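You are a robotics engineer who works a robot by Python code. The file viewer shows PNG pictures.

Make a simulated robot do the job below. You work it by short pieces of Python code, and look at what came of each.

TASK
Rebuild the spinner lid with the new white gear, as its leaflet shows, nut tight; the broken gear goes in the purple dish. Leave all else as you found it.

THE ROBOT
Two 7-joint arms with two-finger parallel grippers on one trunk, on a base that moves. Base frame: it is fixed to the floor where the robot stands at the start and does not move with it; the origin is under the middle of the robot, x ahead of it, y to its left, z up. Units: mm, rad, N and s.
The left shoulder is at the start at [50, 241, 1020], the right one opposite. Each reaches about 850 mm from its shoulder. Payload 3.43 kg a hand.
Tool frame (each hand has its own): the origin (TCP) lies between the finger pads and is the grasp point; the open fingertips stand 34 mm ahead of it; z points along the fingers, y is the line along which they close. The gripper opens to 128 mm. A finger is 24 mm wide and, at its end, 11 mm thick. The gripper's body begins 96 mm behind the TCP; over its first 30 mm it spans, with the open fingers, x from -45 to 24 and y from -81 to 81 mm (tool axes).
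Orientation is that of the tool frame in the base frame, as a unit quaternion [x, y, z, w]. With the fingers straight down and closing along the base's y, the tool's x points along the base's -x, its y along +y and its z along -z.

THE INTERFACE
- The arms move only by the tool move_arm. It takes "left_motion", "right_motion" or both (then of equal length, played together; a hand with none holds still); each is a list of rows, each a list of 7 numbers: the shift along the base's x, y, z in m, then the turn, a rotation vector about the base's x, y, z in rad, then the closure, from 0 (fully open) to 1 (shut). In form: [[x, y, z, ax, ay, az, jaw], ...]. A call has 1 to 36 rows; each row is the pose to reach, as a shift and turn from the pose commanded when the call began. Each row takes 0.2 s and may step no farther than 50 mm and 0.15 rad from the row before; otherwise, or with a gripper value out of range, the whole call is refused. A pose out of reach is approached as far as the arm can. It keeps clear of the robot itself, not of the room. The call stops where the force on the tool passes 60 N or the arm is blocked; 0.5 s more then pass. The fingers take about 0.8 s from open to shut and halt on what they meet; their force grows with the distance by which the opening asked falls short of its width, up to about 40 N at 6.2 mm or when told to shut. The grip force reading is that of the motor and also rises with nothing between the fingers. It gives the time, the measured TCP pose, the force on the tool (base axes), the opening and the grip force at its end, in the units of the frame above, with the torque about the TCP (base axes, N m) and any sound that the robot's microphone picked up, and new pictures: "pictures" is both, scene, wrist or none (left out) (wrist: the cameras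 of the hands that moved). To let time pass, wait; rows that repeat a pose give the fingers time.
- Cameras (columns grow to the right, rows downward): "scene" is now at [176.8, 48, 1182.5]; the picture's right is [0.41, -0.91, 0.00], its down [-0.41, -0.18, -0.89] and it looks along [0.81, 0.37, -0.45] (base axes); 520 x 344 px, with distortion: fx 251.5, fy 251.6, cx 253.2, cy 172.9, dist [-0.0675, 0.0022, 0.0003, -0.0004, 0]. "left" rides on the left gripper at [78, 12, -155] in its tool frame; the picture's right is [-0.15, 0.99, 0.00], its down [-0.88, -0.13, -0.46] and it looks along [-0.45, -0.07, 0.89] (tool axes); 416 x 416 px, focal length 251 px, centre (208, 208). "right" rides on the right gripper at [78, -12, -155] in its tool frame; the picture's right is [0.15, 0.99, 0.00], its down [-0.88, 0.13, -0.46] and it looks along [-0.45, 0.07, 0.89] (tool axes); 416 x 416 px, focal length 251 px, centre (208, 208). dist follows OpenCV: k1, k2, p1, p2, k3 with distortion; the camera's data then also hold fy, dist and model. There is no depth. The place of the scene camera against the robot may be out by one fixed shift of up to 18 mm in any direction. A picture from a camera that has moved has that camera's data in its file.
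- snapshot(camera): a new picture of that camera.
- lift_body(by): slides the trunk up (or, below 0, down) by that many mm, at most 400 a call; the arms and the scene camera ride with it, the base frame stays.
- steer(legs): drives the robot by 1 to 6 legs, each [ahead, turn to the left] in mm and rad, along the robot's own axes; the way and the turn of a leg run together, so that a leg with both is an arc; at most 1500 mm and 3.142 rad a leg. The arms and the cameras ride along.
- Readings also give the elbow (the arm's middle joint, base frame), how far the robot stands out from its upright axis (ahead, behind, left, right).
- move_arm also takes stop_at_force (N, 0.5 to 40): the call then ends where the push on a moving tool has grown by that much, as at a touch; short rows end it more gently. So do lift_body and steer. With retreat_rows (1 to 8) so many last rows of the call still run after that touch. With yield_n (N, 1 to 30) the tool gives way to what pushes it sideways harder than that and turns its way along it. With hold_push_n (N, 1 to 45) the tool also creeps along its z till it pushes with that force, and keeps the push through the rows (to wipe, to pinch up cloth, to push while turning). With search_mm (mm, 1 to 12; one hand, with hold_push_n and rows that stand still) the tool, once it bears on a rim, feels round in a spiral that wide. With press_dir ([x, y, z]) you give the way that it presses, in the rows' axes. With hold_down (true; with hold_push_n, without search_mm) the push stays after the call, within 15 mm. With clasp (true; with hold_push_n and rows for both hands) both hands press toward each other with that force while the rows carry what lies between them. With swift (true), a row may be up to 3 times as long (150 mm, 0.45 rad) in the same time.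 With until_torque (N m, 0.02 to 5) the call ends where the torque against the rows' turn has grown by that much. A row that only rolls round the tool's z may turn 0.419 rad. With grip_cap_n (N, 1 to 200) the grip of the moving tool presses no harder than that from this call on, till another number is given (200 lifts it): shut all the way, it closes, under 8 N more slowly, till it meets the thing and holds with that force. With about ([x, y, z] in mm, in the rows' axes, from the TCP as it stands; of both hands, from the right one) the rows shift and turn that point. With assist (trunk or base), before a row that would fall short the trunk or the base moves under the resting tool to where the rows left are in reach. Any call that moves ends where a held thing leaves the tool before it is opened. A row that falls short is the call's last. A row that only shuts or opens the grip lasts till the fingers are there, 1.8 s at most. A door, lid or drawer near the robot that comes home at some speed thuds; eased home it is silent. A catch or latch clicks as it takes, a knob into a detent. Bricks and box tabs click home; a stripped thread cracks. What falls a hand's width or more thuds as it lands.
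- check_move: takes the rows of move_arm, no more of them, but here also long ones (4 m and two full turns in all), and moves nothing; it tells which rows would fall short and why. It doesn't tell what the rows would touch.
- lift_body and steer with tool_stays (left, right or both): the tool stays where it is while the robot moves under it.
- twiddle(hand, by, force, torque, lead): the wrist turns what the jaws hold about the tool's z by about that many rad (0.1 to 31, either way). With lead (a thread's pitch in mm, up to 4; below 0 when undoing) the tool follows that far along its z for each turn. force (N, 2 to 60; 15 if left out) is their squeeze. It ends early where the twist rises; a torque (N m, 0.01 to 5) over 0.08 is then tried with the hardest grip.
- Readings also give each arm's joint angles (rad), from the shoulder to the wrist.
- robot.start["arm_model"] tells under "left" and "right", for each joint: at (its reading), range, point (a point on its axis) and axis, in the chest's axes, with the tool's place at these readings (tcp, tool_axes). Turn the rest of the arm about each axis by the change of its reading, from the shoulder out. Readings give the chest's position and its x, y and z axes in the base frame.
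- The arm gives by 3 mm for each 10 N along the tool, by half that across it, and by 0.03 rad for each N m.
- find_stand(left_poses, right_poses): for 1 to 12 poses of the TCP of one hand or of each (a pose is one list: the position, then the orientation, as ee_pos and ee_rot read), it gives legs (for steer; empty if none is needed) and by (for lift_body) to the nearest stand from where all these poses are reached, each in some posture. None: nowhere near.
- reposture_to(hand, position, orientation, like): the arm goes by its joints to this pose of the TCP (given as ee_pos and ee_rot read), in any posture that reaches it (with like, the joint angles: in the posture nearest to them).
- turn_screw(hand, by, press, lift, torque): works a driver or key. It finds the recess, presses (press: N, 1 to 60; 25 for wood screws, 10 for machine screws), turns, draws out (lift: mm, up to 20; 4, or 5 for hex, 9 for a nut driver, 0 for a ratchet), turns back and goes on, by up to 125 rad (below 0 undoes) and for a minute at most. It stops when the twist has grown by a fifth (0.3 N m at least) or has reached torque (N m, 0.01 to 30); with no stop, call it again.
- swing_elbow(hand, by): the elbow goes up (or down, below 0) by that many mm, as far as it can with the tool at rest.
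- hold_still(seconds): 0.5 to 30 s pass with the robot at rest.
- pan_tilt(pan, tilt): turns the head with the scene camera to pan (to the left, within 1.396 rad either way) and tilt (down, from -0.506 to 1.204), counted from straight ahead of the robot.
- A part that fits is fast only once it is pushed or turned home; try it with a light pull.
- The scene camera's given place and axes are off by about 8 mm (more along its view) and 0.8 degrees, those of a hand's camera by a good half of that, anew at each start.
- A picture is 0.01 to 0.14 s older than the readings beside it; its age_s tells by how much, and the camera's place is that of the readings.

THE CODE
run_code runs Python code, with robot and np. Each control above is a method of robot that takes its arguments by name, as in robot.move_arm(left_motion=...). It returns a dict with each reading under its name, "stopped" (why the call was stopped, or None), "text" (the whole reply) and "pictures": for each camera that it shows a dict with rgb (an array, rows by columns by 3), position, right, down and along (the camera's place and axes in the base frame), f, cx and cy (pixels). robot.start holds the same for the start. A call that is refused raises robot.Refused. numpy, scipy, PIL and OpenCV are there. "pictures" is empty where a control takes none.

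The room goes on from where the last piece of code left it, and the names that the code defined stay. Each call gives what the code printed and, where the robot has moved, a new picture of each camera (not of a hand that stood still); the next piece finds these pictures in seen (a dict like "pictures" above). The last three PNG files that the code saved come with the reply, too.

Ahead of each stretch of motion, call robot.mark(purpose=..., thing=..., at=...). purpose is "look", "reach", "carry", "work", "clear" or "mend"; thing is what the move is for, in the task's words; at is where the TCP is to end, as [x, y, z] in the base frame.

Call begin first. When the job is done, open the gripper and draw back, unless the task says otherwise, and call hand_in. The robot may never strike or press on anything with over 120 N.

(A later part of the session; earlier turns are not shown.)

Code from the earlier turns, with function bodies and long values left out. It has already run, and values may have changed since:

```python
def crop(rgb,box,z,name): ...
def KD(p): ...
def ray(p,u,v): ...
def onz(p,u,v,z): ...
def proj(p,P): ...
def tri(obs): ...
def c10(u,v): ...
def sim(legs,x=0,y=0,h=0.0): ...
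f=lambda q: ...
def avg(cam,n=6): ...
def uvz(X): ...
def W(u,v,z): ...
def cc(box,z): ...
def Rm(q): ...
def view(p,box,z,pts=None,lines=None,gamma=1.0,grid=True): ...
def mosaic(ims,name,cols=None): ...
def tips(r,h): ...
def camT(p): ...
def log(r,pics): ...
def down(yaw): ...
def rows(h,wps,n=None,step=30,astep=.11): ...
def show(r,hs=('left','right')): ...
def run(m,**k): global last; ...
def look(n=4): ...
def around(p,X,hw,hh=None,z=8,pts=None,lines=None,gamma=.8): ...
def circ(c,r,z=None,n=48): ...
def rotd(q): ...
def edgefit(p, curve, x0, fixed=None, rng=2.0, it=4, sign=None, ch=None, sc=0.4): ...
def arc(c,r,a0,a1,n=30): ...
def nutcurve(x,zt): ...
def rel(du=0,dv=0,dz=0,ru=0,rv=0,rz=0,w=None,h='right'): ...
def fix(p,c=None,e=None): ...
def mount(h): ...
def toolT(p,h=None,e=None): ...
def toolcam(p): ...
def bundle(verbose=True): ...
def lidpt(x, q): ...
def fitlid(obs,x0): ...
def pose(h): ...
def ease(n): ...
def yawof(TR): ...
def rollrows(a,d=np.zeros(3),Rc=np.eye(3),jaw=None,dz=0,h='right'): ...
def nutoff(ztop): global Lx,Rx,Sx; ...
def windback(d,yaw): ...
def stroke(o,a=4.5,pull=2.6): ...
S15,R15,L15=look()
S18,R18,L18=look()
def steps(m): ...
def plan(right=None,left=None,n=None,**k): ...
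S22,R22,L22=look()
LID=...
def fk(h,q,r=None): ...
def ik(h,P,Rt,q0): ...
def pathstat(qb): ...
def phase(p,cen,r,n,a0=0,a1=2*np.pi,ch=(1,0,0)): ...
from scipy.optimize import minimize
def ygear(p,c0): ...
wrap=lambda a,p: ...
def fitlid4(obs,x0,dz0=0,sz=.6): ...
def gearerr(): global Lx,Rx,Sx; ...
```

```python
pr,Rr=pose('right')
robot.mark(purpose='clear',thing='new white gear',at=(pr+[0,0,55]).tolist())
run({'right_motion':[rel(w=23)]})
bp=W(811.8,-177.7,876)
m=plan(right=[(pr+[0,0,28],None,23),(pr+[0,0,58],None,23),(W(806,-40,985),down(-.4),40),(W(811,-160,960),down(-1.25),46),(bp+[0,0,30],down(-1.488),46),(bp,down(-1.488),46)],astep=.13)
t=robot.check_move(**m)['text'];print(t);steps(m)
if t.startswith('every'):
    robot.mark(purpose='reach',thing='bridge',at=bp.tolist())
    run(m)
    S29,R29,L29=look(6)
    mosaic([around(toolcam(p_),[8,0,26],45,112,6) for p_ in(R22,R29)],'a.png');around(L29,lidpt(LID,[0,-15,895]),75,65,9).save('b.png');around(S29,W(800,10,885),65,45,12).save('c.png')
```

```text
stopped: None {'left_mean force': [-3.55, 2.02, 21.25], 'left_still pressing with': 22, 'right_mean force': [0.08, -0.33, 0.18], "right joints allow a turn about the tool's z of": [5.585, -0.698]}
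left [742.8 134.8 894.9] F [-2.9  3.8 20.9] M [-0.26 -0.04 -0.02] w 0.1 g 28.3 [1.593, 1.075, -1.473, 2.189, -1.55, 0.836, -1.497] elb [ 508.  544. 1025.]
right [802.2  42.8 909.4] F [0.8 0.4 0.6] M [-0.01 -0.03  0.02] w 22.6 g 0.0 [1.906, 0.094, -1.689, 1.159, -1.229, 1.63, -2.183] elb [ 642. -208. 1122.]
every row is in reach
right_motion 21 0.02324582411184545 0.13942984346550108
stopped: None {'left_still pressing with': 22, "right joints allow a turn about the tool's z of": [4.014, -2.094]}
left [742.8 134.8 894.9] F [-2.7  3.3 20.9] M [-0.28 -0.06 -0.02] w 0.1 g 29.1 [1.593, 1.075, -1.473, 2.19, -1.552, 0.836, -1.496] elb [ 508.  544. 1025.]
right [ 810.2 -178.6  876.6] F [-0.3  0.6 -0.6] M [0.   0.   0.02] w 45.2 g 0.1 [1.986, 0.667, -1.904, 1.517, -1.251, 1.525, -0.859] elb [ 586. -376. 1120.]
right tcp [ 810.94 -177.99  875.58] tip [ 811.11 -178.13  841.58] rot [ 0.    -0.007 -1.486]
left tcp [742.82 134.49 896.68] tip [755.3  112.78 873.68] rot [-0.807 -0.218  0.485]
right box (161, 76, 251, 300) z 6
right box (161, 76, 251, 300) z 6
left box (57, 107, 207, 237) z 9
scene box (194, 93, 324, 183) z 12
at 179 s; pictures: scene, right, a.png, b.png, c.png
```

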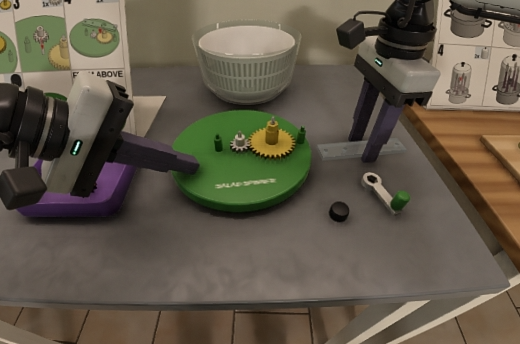

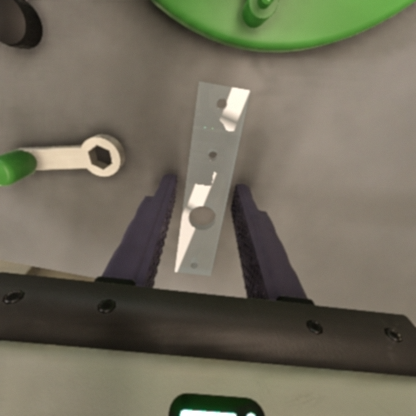

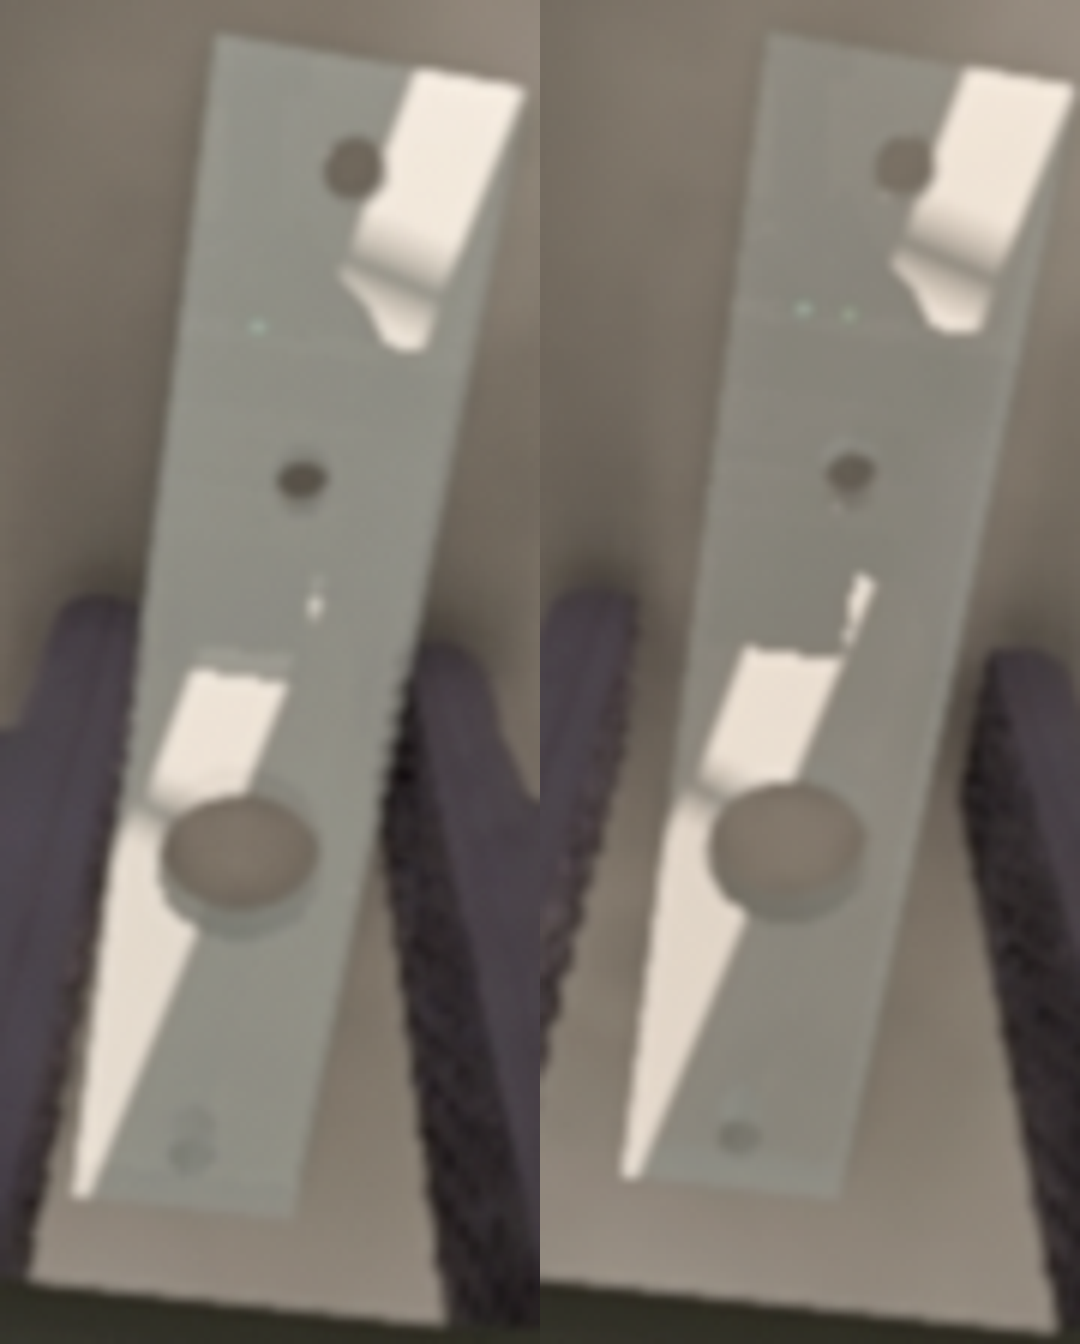

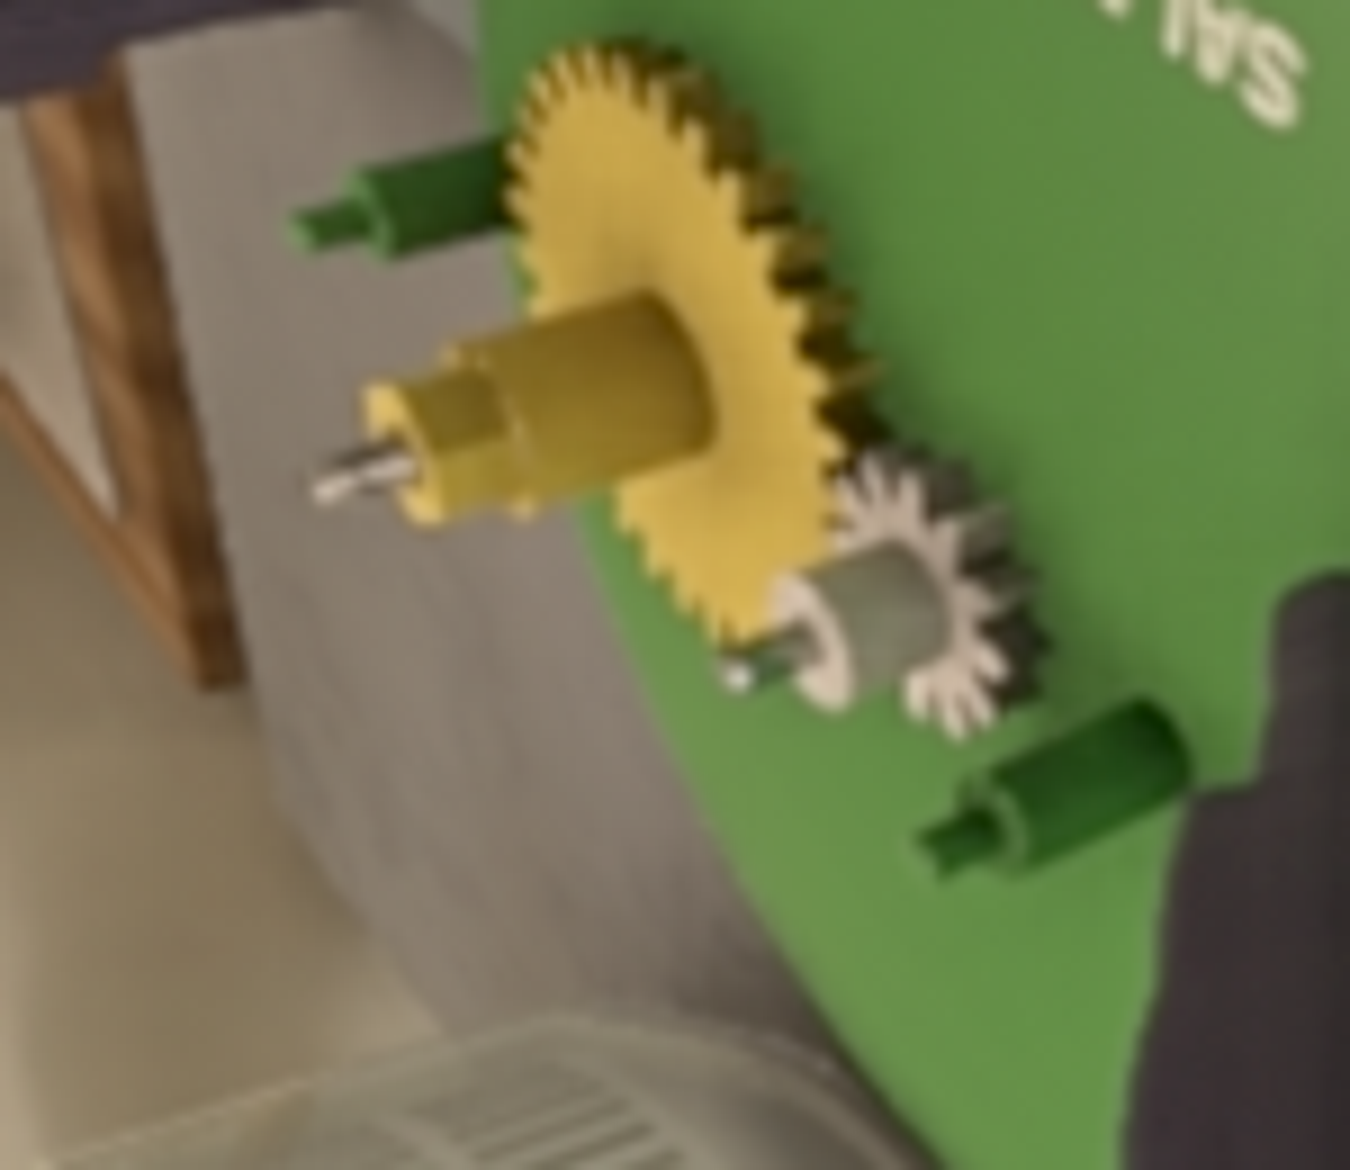

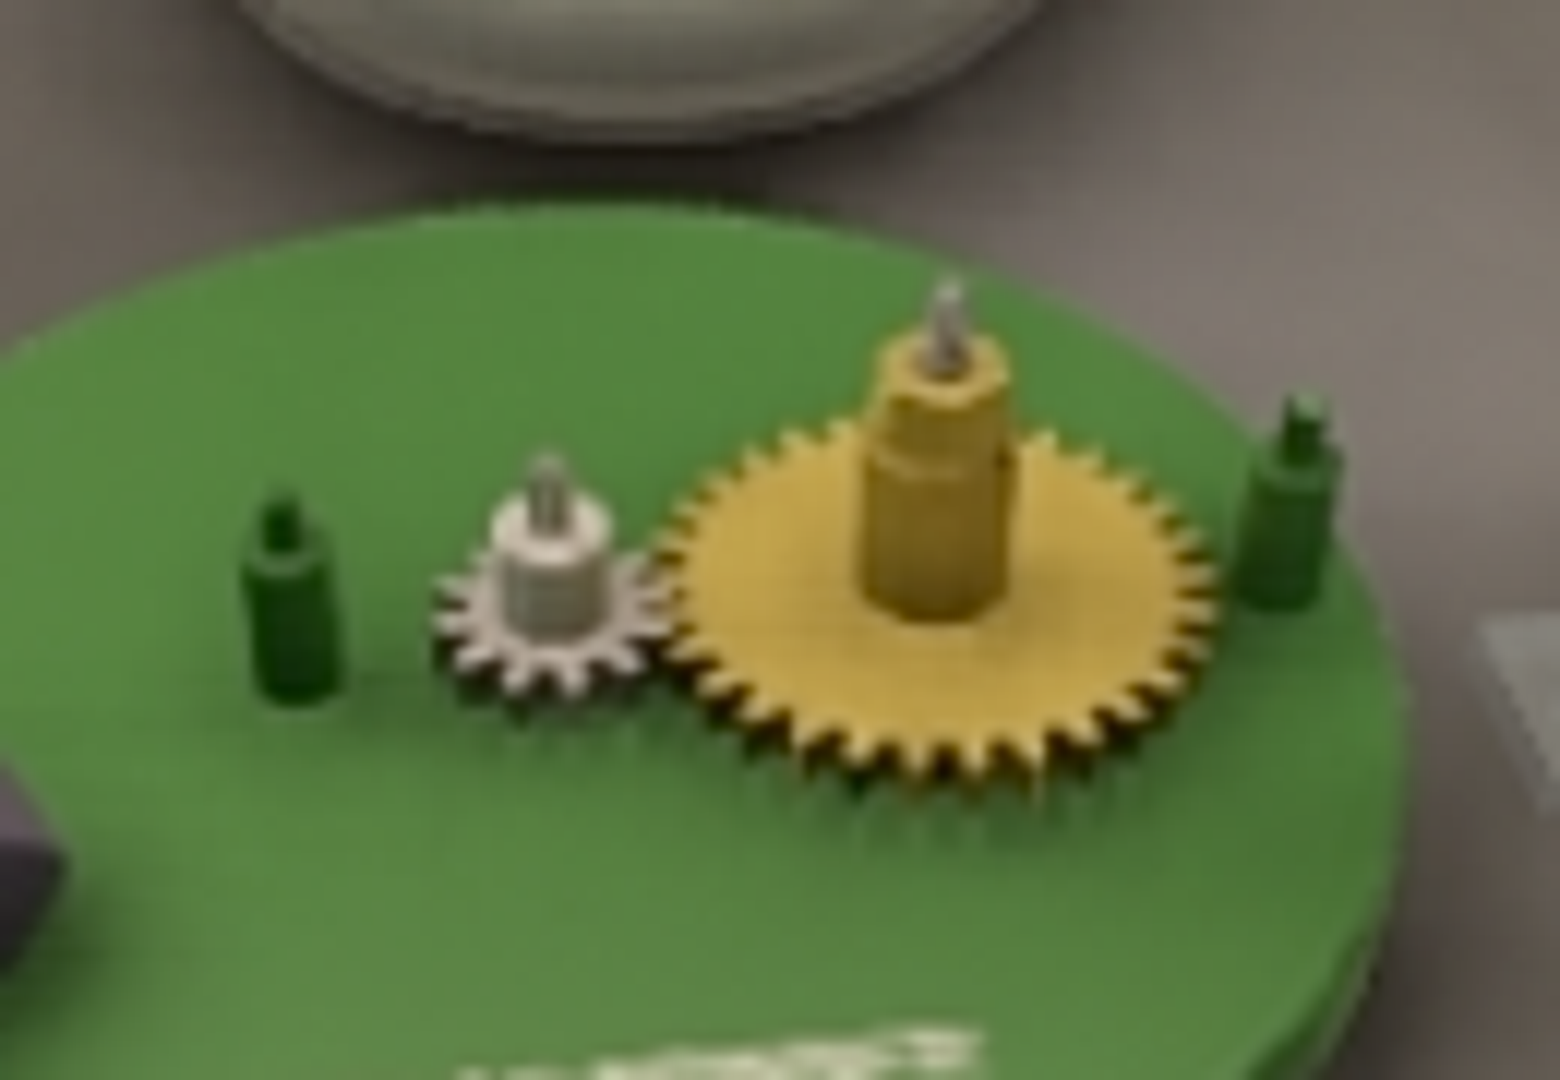

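```python
run({'right_motion':[rel(1,.4,-1.2,0,.003,0,w=38),rel(1,.4,-1.2,0,.003,0,w=0)]})
S30,R30,L30=look(6);pr,Rr=pose('right')
tg=W(805.3,9.3,946)
robot.mark(purpose='carry',thing='bridge',at=W(805.3,9.3,921).tolist())
run(plan(right=[(pr+[0,0,35],None,None),(W(811,-168,955),None,None),(W(808,-90,978),None,None),(W(805.5,5,974),None,None),(tg+[0,0,12],None,None),(tg,None,None)]))
S31,R31,L31=look(6)
mosaic([around(toolcam(p_),[8,0,26],45,112,6) for p_ in(R22,R30,R31)],'a.png');around(L31,lidpt(LID,[0,-15,900]),75,75,8).save('b.png');around(S31,W(800,10,895),65,45,12).save('c.png')
```

```text
stopped: None {'left_still pressing with': 22, "right joints allow a turn about the tool's z of": [4.014, -2.094]}
left [742.8 134.8 894.9] F [-3.4  3.  21.4] M [-0.28 -0.03 -0.01] w 0.1 g 28.9 [1.593, 1.075, -1.473, 2.19, -1.552, 0.836, -1.496] elb [ 508.  544. 1025.]
right [ 811.8 -178.6  874.1] F [ 0.1  0.5 -0.1] M [-0.02  0.03 -0.01] w 33.2 g 39.8 [1.981, 0.663, -1.904, 1.504, -1.248, 1.529, -0.866] elb [ 591. -375. 1118.]
right tcp [ 810.78 -178.4   873.47] tip [ 810.78 -178.59  839.47] rot [-0.004 -0.004 -1.485]
left tcp [742.83 134.49 896.69] tip [755.3  112.78 873.68] rot [-0.807 -0.218  0.485]
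stopped: None {'left_still pressing with': 22, "right joints allow a turn about the tool's z of": [4.014, -2.269]}
left [742.8 134.7 894.9] F [-3.3  3.3 21.4] M [-0.3  -0.05  0.  ] w 0.1 g 28.6 [1.595, 1.075, -1.473, 2.19, -1.55, 0.836, -1.496] elb [ 508.  544. 1025.]
right [806.1  10.6 945.8] F [-0.4  0.4 -1. ] M [-0.03 -0.01  0.  ] w 33.2 g 39.7 [2.044, 0.148, -1.801, 1.166, -1.084, 1.627, -0.67] elb [ 626. -226. 1158.]
right tcp [806.6   11.76 946.21] tip [806.57  11.68 912.21] rot [-0.002 -0.001 -1.486]
left tcp [742.79 134.41 896.67] tip [755.27 112.71 873.66] rot [-0.807 -0.218  0.485]
right box (161, 76, 251, 300) z 6
right box (161, 76, 251, 300) z 6
right box (161, 76, 251, 300) z 6
left box (52, 99, 202, 249) z 8
scene box (194, 88, 324, 178) z 12
at 183 s; pictures: scene, right, a.png, b.png, c.png
```

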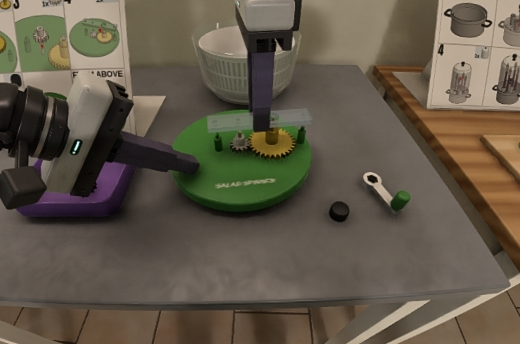

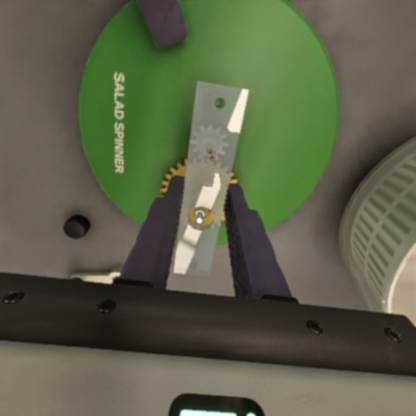

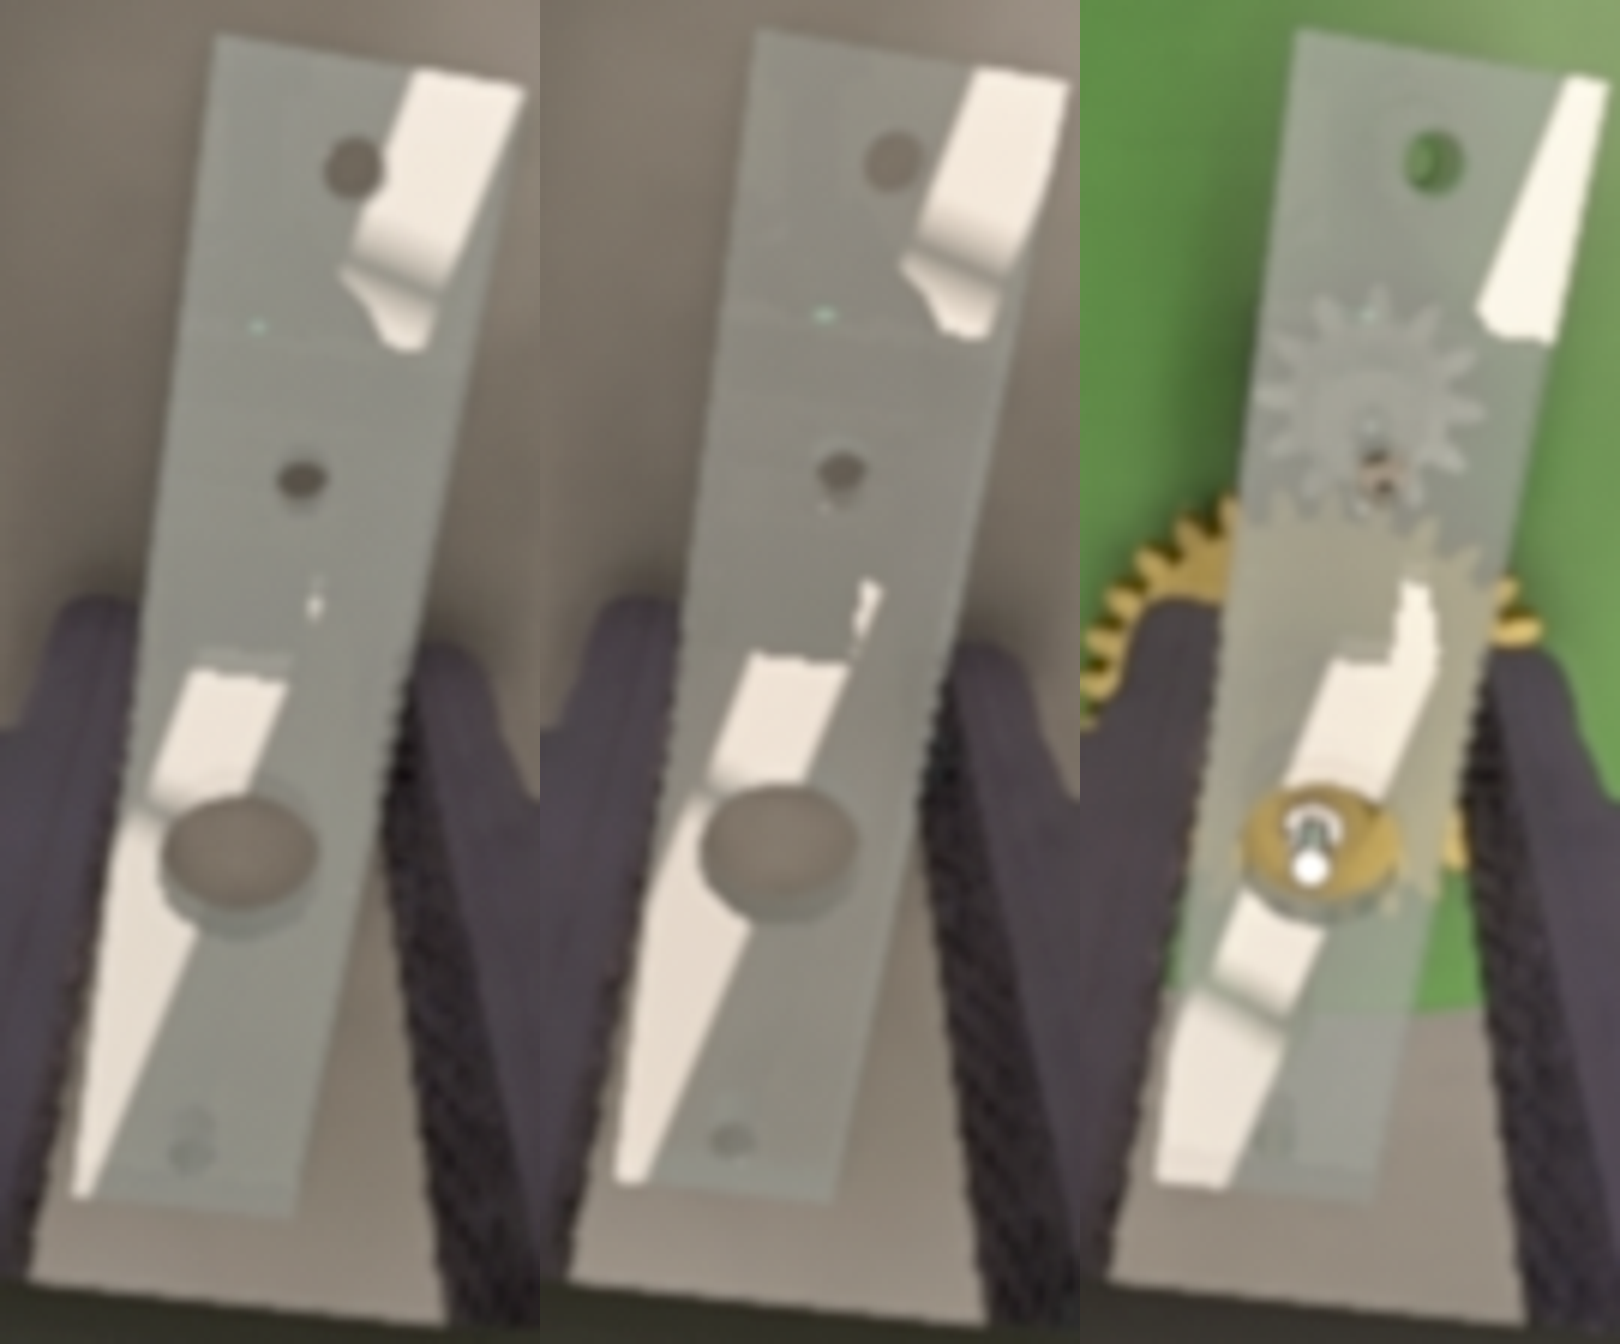

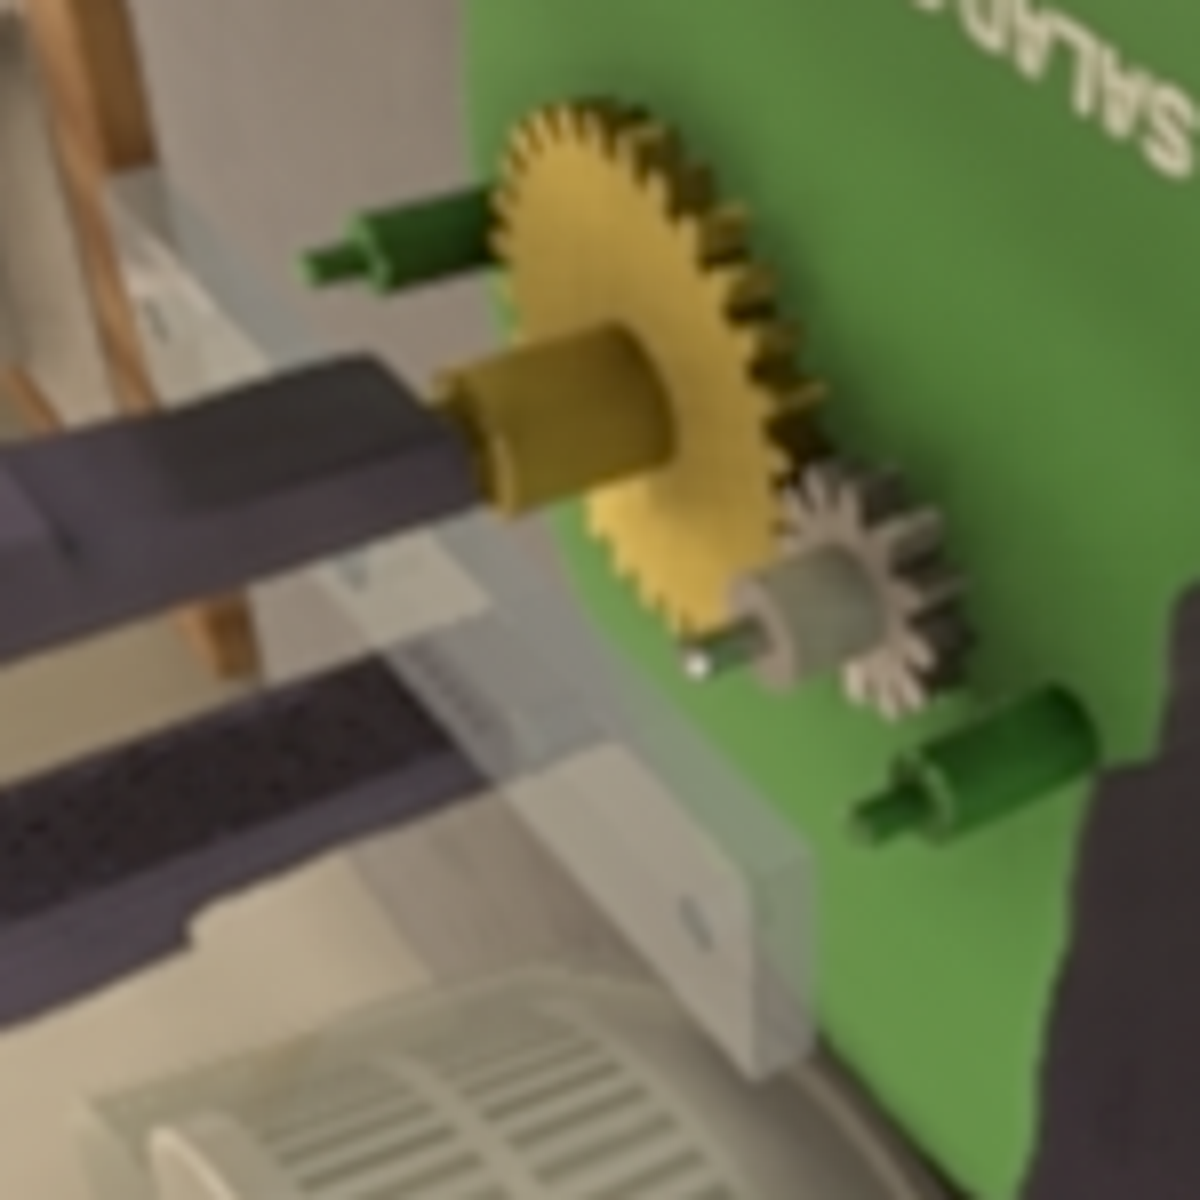

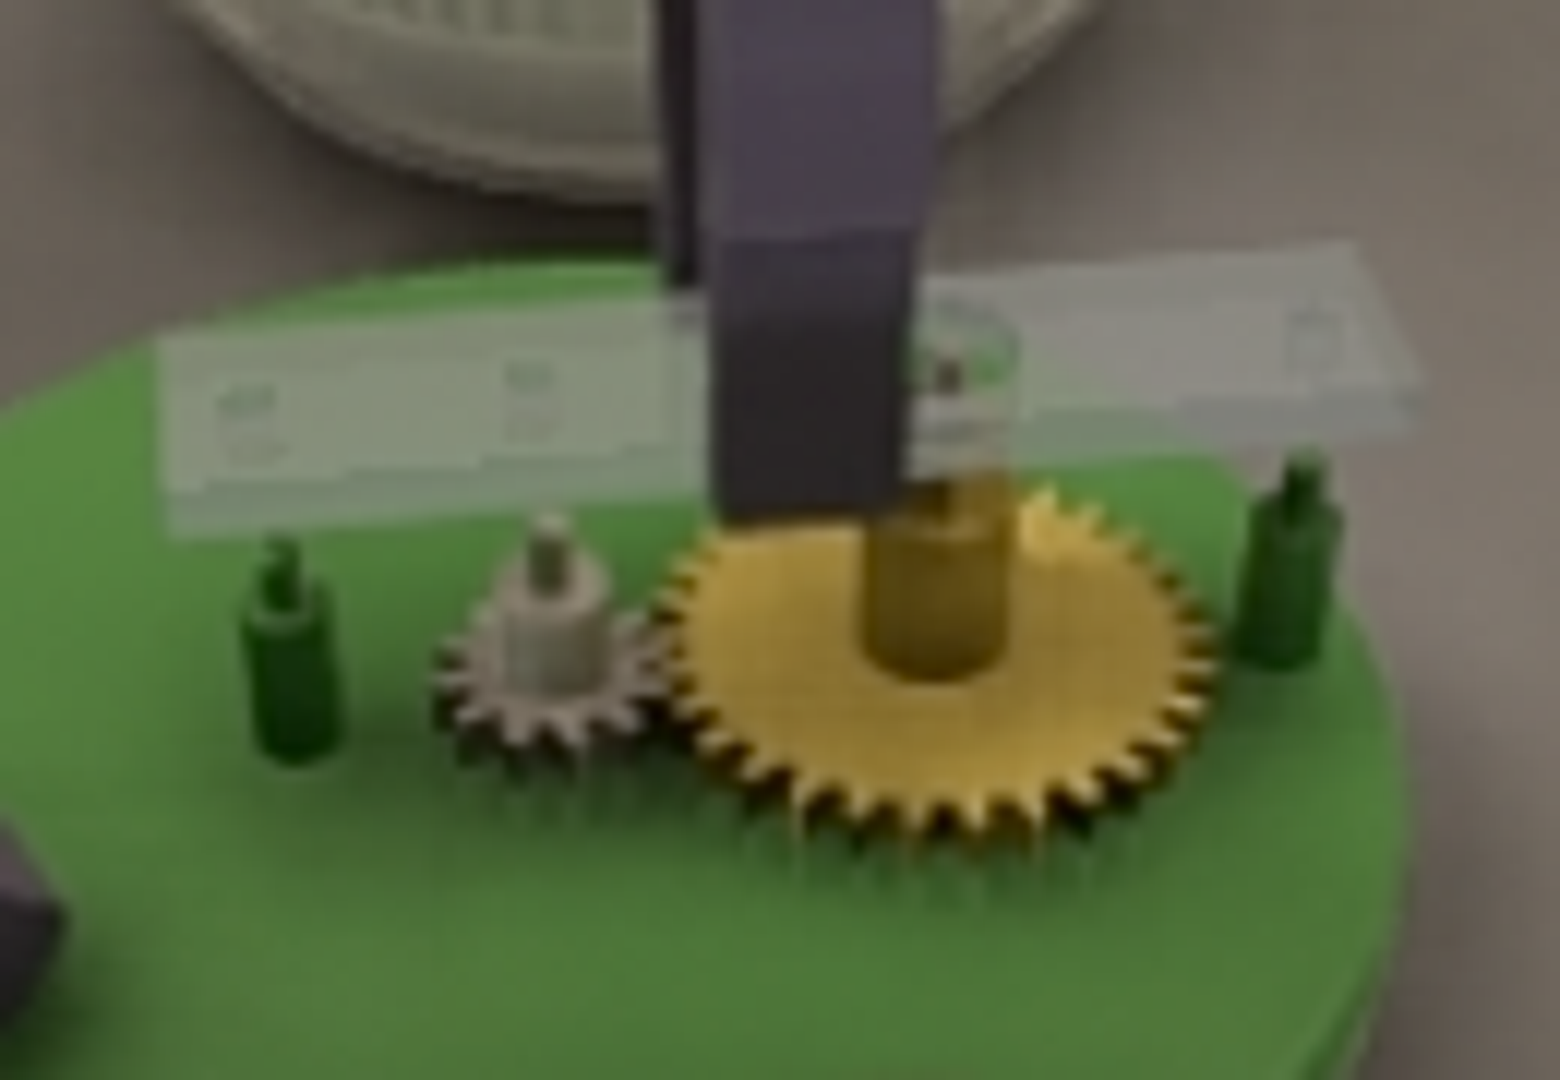

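```python
rb=cc((161,76),6);T=fix(toolcam(R31))
H22=np.array([onz(T,*rb(*q),28.7) for q in((354,168),(302,479),(239,853))]);print(H22)
print('pins at grip',[onz(T,*rb(*q),z) for q,z in(((358,173),24.4),((307,492),24.4),((241,967),1.4),((192,1157),24.4))])
HB=np.array([onz(T,*rb(*q),30.6) for q in((353.5,162),(301,470),(238.5,841))]);print(HB)
def blob(p,uv,r=3.5,thr=.75):
    g=p['rgb'].astype(float).min(2);Y,X=np.mgrid[:g.shape[0],:g.shape[1]];uv=np.array(uv,float)
    for _ in range(5):
        m_=np.hypot(X-uv[0],Y-uv[1])<r;w=np.clip(g-thr*g[m_].max(),0,None)*m_;uv=np.array([(w*X).sum(),(w*Y).sum()])/w.sum()
    return uv
Tp,TR=toolT(R31);z=pose('right')[0][2]
su=blob(R31,rb(229,869));print(su,rb(229,869))
print('stud',onz(T,*su,z-920),'pinC',onz(T,*rb(291,440),z-897),'wg centre',onz(T,*rb(291,405),z-873.5),'pinL',onz(T,*rb(329,164),z-897))
so=minimize(lambda x:-phase(toolcam(R31),[x[0],x[1],z-873.5],15,12,-2.2,2.2)[1],onz(T,*rb(291,405),z-873.5)[:2],method='Nelder-Mead');print(so.x)
im=R31['rgb'].astype(float);q=dict(toolcam(R31));q['rgb']=np.clip((im-120)*4,0,255).astype(np.uint8)
around(q,[50,0,40],22,48,14,gamma=1).save('a.png')
```

```text
[[ 68.251   0.513  28.7  ]
 [ 32.654   0.276  28.7  ]
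 [-20.252  -0.139  28.7  ]]
pins at grip [array([68.117,  0.767, 24.4  ]), array([32.327,  0.856, 24.4  ]), array([-20.759,   0.711,   1.4  ]), array([-70.686,  -0.178,  24.4  ])]
[[ 68.726   0.467  30.6  ]
 [ 33.239   0.093  30.6  ]
 [-19.434  -0.36   30.6  ]]
[198.896 220.128] (198.66666666666666, 220.33333333333334)
stud [-21.207  -1.141  26.003] pinC [32.281 -0.792 49.003] wg centre [31.762 -0.441 72.503] pinL [66.828 -1.38  49.003]
[31.576 -0.533]
right box (192, 80, 236, 176) z 14
at 183 s; pictures: a.png
```

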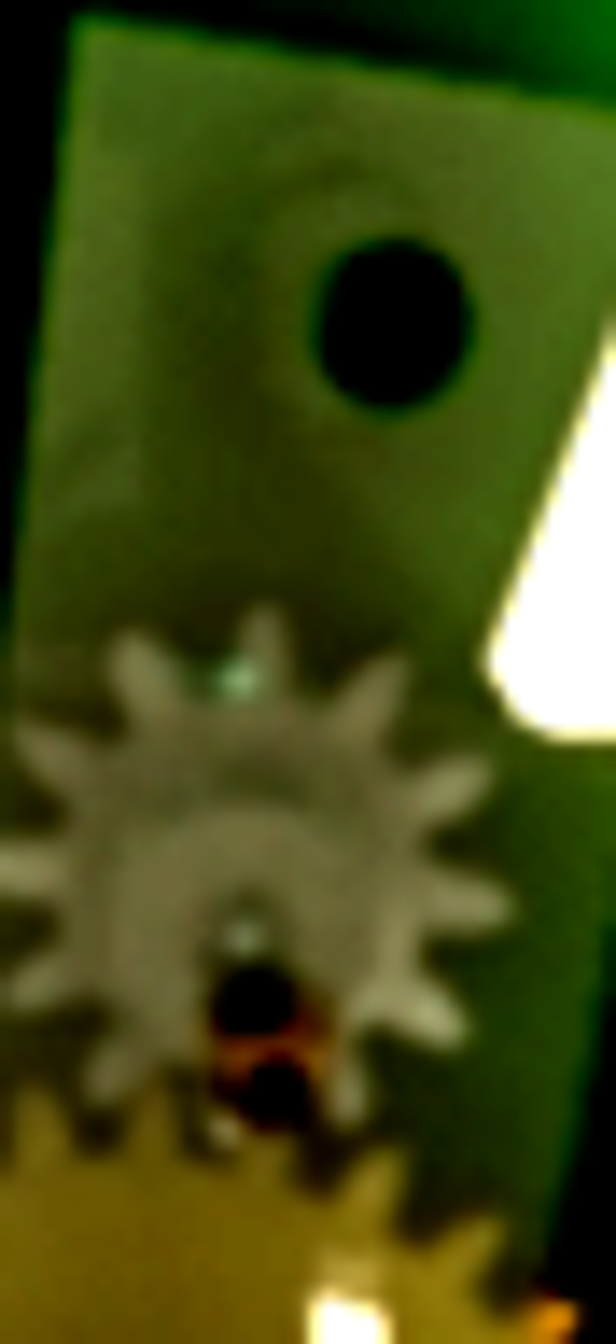

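```python
print(onz(T,217.9,101.3,z-888))
d=TR@np.array([-1.5,-.8,0])*[1,1,0];dd=uvz(d)
run({'right_motion':[rel(dd[0],dd[1],-z_) for z_ in(3,8,12.5)]},stop_at_force=5)
def brerr():
    global Sx,Rx,Lx
    Sx,Rx,Lx=look(6);z=pose('right')[0][2];T=fix(toolcam(Rx));Tp,TR=toolT(Rx)
    su=blob(Rx,proj(T,[HB[2,0]-.5,HB[2,1],z-920]),2.8);st=onz(T,*su,z-920)
    so=minimize(lambda x:-phase(toolcam(Rx),[x[0],x[1],z-873.5],15,12,-2.2,2.2)[1],HB[1,:2],method='Nelder-Mead',options=dict(initial_simplex=HB[1,:2]+np.array([[0,0],[1,0],[0,1]])))
    print('z',z,'stud-hole',(st-HB[2])[:2],'gear-hole',so.x-HB[1,:2])
    mosaic([around(toolcam(Rx),[8,0,26],45,112,6,[st]),around(Lx,lidpt(LID,[0,-15,895]),70,75,8)],'a.png')
brerr()
```

```text
[67.586  0.816 58.003]
stopped: None {'left_still pressing with': 22, "right joints allow a turn about the tool's z of": [4.014, -2.269]}
left [742.8 134.7 894.9] F [-2.8  2.2 21.1] M [-0.26 -0.05 -0.04] w 0.1 g 28.4 [1.593, 1.075, -1.473, 2.19, -1.55, 0.836, -1.496] elb [ 508.  544. 1025.]
right [807.1   7.8 935.2] F [-0.   0.2 -0.8] M [ 0.01 -0.    0.02] w 33.2 g 39.9 [2.026, 0.161, -1.81, 1.19, -1.098, 1.604, -0.663] elb [ 631. -231. 1157.]
right tcp [807.05   9.54 935.41] tip [807.04   9.42 901.41] rot [-0.003 -0.002 -1.486]
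left tcp [742.78 134.41 896.76] tip [755.26 112.71 873.75] rot [-0.807 -0.218  0.485]
z 935.3048232162544 stud-hole [-0.585 -1.199] gear-hole [ 0.302 -0.946]
right box (161, 76, 251, 300) z 6
left box (62, 97, 202, 247) z 8
at 184 s; pictures: scene, right
```

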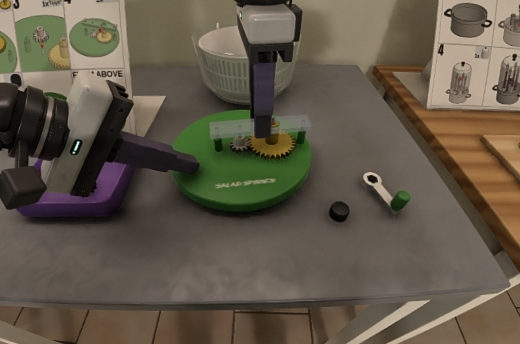

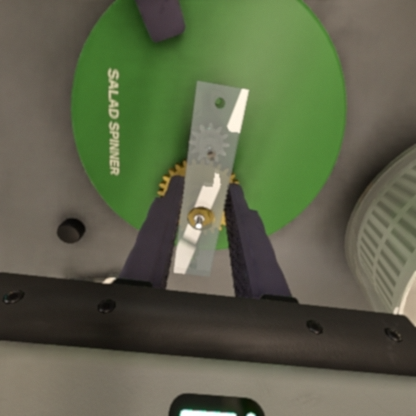

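```python
robot.mark(purpose='work',thing='bridge (onto its pins)',at=W(805.8,8.5,922).tolist())
run({'right_motion':[rel(-1.0,-.25,-z_) for z_ in(1,2.5,4,5.5,7.5,10,12,14,16,18)]},stop_at_force=5)
brerr()
around(Lx,lidpt(LID,[0,-15,895]),70,75,8).save('b.png');around(toolcam(Rx),[8,0,26],45,112,6).save('c.png')
```

```text
stopped: stopped in row 9 (right hand): the force on the tool changed by as much as was asked; the commanded pose now lies on the row's line, as far along as the tool got {'left_still pressing with': 22, "right joints allow a turn about the tool's z of": [4.014, -2.269], 'stopped in row 9 (right hand)': "the force on the tool changed by as much as was asked; the commanded pose now lies on the row's line, as far along as the tool got"}
left [742.8 134.7 894.9] F [-2.4  2.1 21.4] M [-0.29 -0.04  0.02] w 0.1 g 29.2 [1.593, 1.075, -1.473, 2.19, -1.552, 0.836, -1.496] elb [ 508.  544. 1025.]
right [804.7   9.  925.1] F [0.3 1.1 0.9] M [ 0.02 -0.01  0.02] w 33.2 g 39.6 [2.011, 0.171, -1.815, 1.22, -1.11, 1.581, -0.649] elb [ 631. -236. 1150.]
right tcp [805.46   8.78 923.81] tip [805.44   8.66 889.81] rot [-0.003 -0.002 -1.486]
left tcp [742.84 134.46 896.72] tip [755.32 112.75 873.73] rot [-0.808 -0.219  0.485]
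z 924.4553978966942 stud-hole [-1.042  0.523] gear-hole [-0.113  1.331]
right box (161, 76, 251, 300) z 6
left box (62, 97, 202, 247) z 8
left box (62, 97, 202, 247) z 8
right box (161, 76, 251, 300) z 6
at 186 s; pictures: scene, right, b.png, c.png
```

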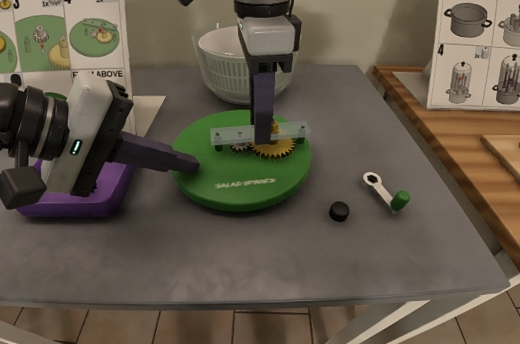

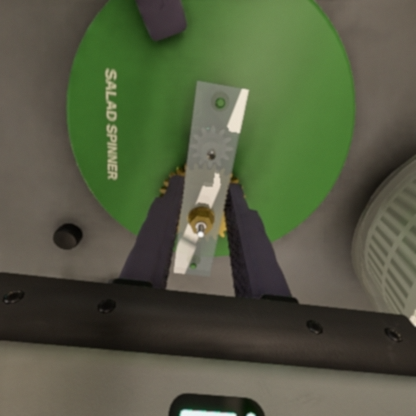

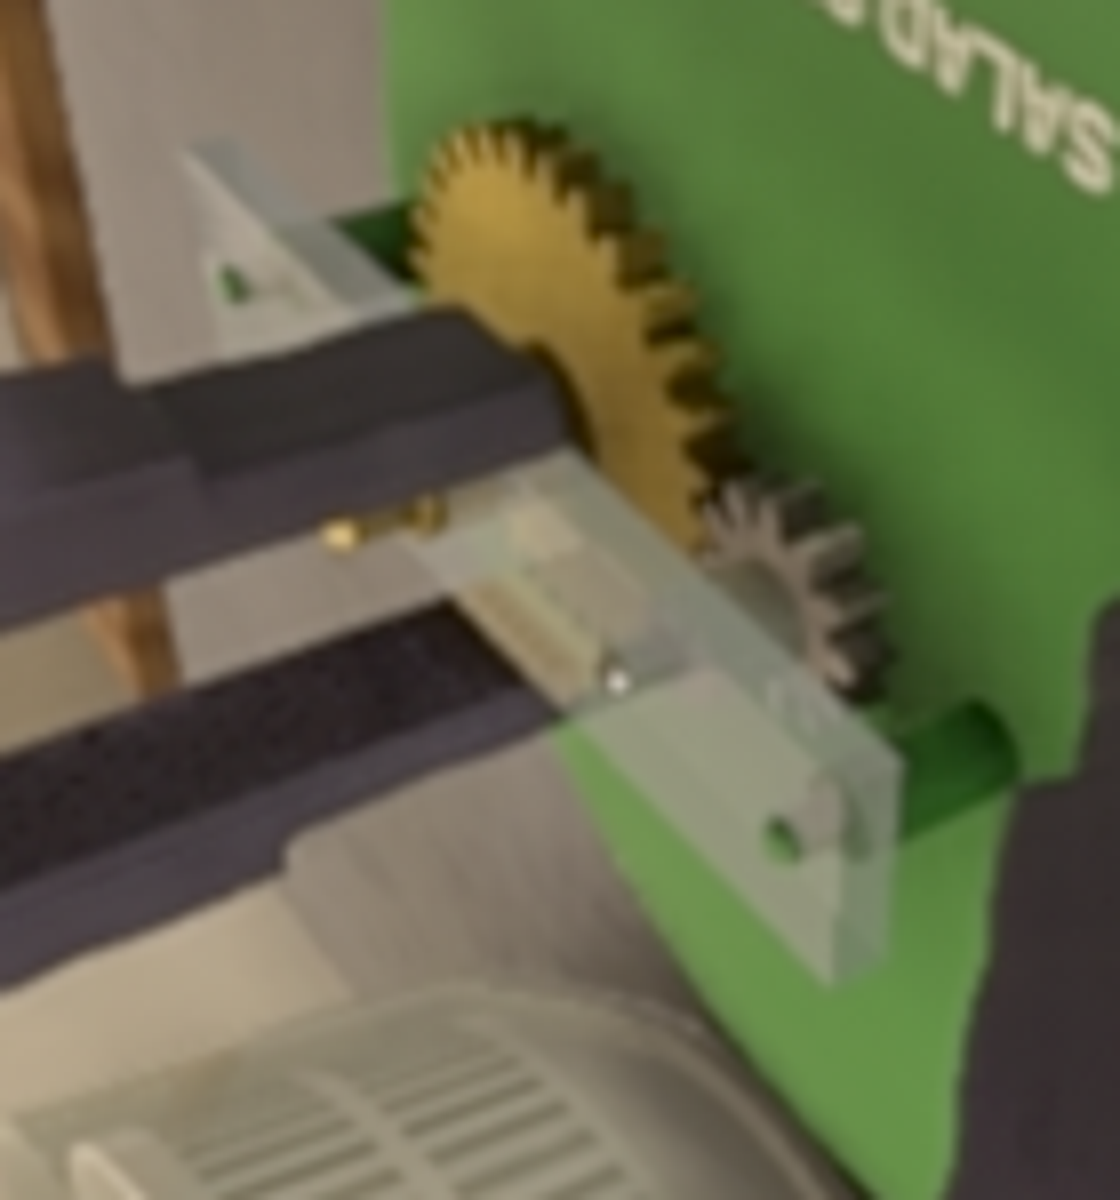

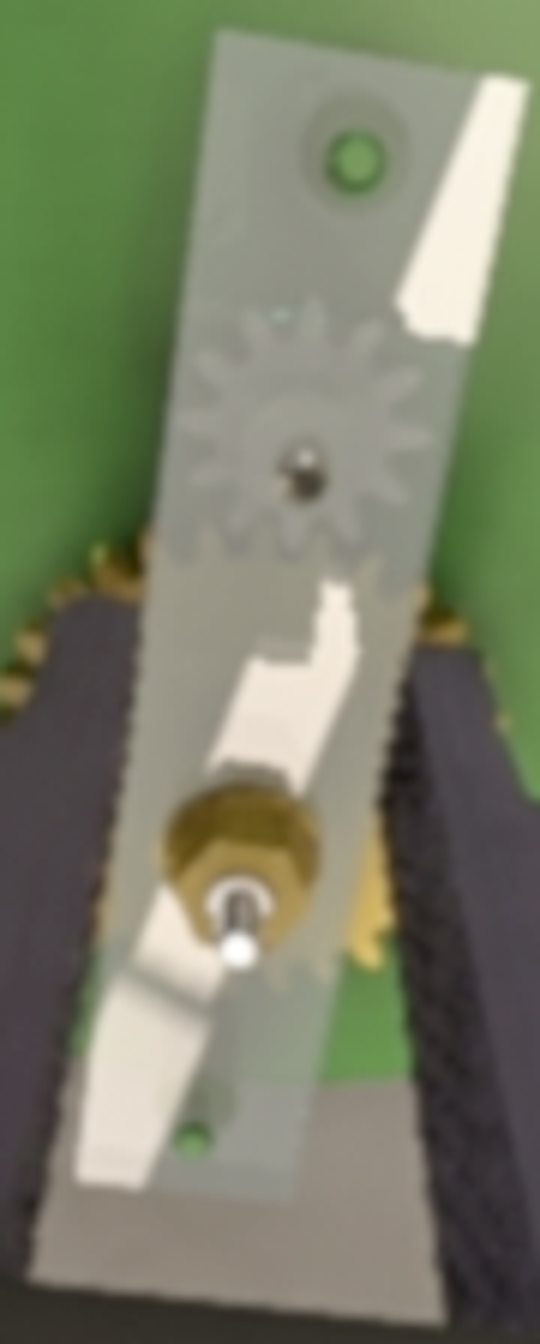

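```python
pr,Rr=pose('right')
robot.mark(purpose='clear',thing='bridge',at=(pr+[0,0,45]).tolist())
run({'right_motion':[rel(w=45)]})
S32,R32,L32=look(6)
cp=W(728.7,-165,877)
m=plan(right=[(pr+[0,0,22],None,45),(pr+[0,0,46],None,45),(W(785,-60,980),down(-.8),44),(W(735,-155,955),down(.15),44),(cp+[0,0,35],down(.303),44),(cp,down(.303),44)],astep=.13)
t=robot.check_move(**m)['text'];print(t);steps(m)
if t.startswith('every'):
    robot.mark(purpose='reach',thing='crank',at=cp.tolist())
    run(m)
    S33,R33,L33=look(6)
    mosaic([around(toolcam(p_),[20,0,34],42,70,6) for p_ in(R15,R18,R33)],'a.png');around(L33,lidpt(LID,[0,-15,895]),70,75,8).save('b.png')
    mosaic([around(p_,W(800,10,895),65,30,10) for p_ in(S18,S33)],'c.png',1)
```

```text
stopped: None {'left_mean force': [-3.59, 1.95, 20.82], 'left_still pressing with': 22, 'right_mean force': [-0.19, 0.36, 0.2], "right joints allow a turn about the tool's z of": [4.014, -2.269]}
left [742.8 134.7 894.9] F [-2.6  3.  20.7] M [-0.31 -0.03 -0.03] w 0.1 g 28.1 [1.593, 1.075, -1.473, 2.19, -1.55, 0.836, -1.496] elb [ 508.  544. 1025.]
right [805.2   9.  923.5] F [ 0.7  0.7 -0.3] M [ 0.05 -0.03 -0.01] w 45.0 g 0.0 [2.011, 0.173, -1.815, 1.22, -1.112, 1.58, -0.651] elb [ 631. -234. 1149.]
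right tcp [806.48   7.35 923.44] tip [806.54   7.28 889.44] rot [-0.    -0.003 -1.485]
left tcp [742.8  134.39 896.69] tip [755.27 112.69 873.68] rot [-0.807 -0.218  0.485]
every row is in reach
right_motion 24 0.022210122478300853 0.14210196546520276
stopped: None {'left_still pressing with': 22, "right joints allow a turn about the tool's z of": [5.585, -0.524]}
left [742.8 134.7 894.9] F [-2.3  2.8 19.9] M [-0.27 -0.04  0.01] w 0.1 g 29.0 [1.593, 1.075, -1.473, 2.19, -1.552, 0.836, -1.496] elb [ 508.  544. 1025.]
right [ 727.9 -164.9  877. ] F [ 1.5 -0.4 -0.3] M [ 0.    0.03 -0.01] w 45.0 g 0.0 [1.876, 0.831, -1.66, 1.885, -1.337, 1.639, -2.384] elb [ 565. -415. 1087.]
right tcp [ 727.62 -165.07  876.79] tip [ 727.79 -165.09  842.79] rot [-0.001 -0.005  0.306]
left tcp [742.8  134.39 896.69] tip [755.28 112.69 873.69] rot [-0.807 -0.219  0.485]
right box (166, 99, 250, 239) z 6
right box (166, 99, 250, 239) z 6
right box (166, 99, 250, 239) z 6
left box (62, 97, 202, 247) z 8
scene box (194, 103, 324, 163) z 10
scene box (194, 103, 324, 163) z 10
at 192 s; pictures: scene, right, a.png, b.png, c.png
```

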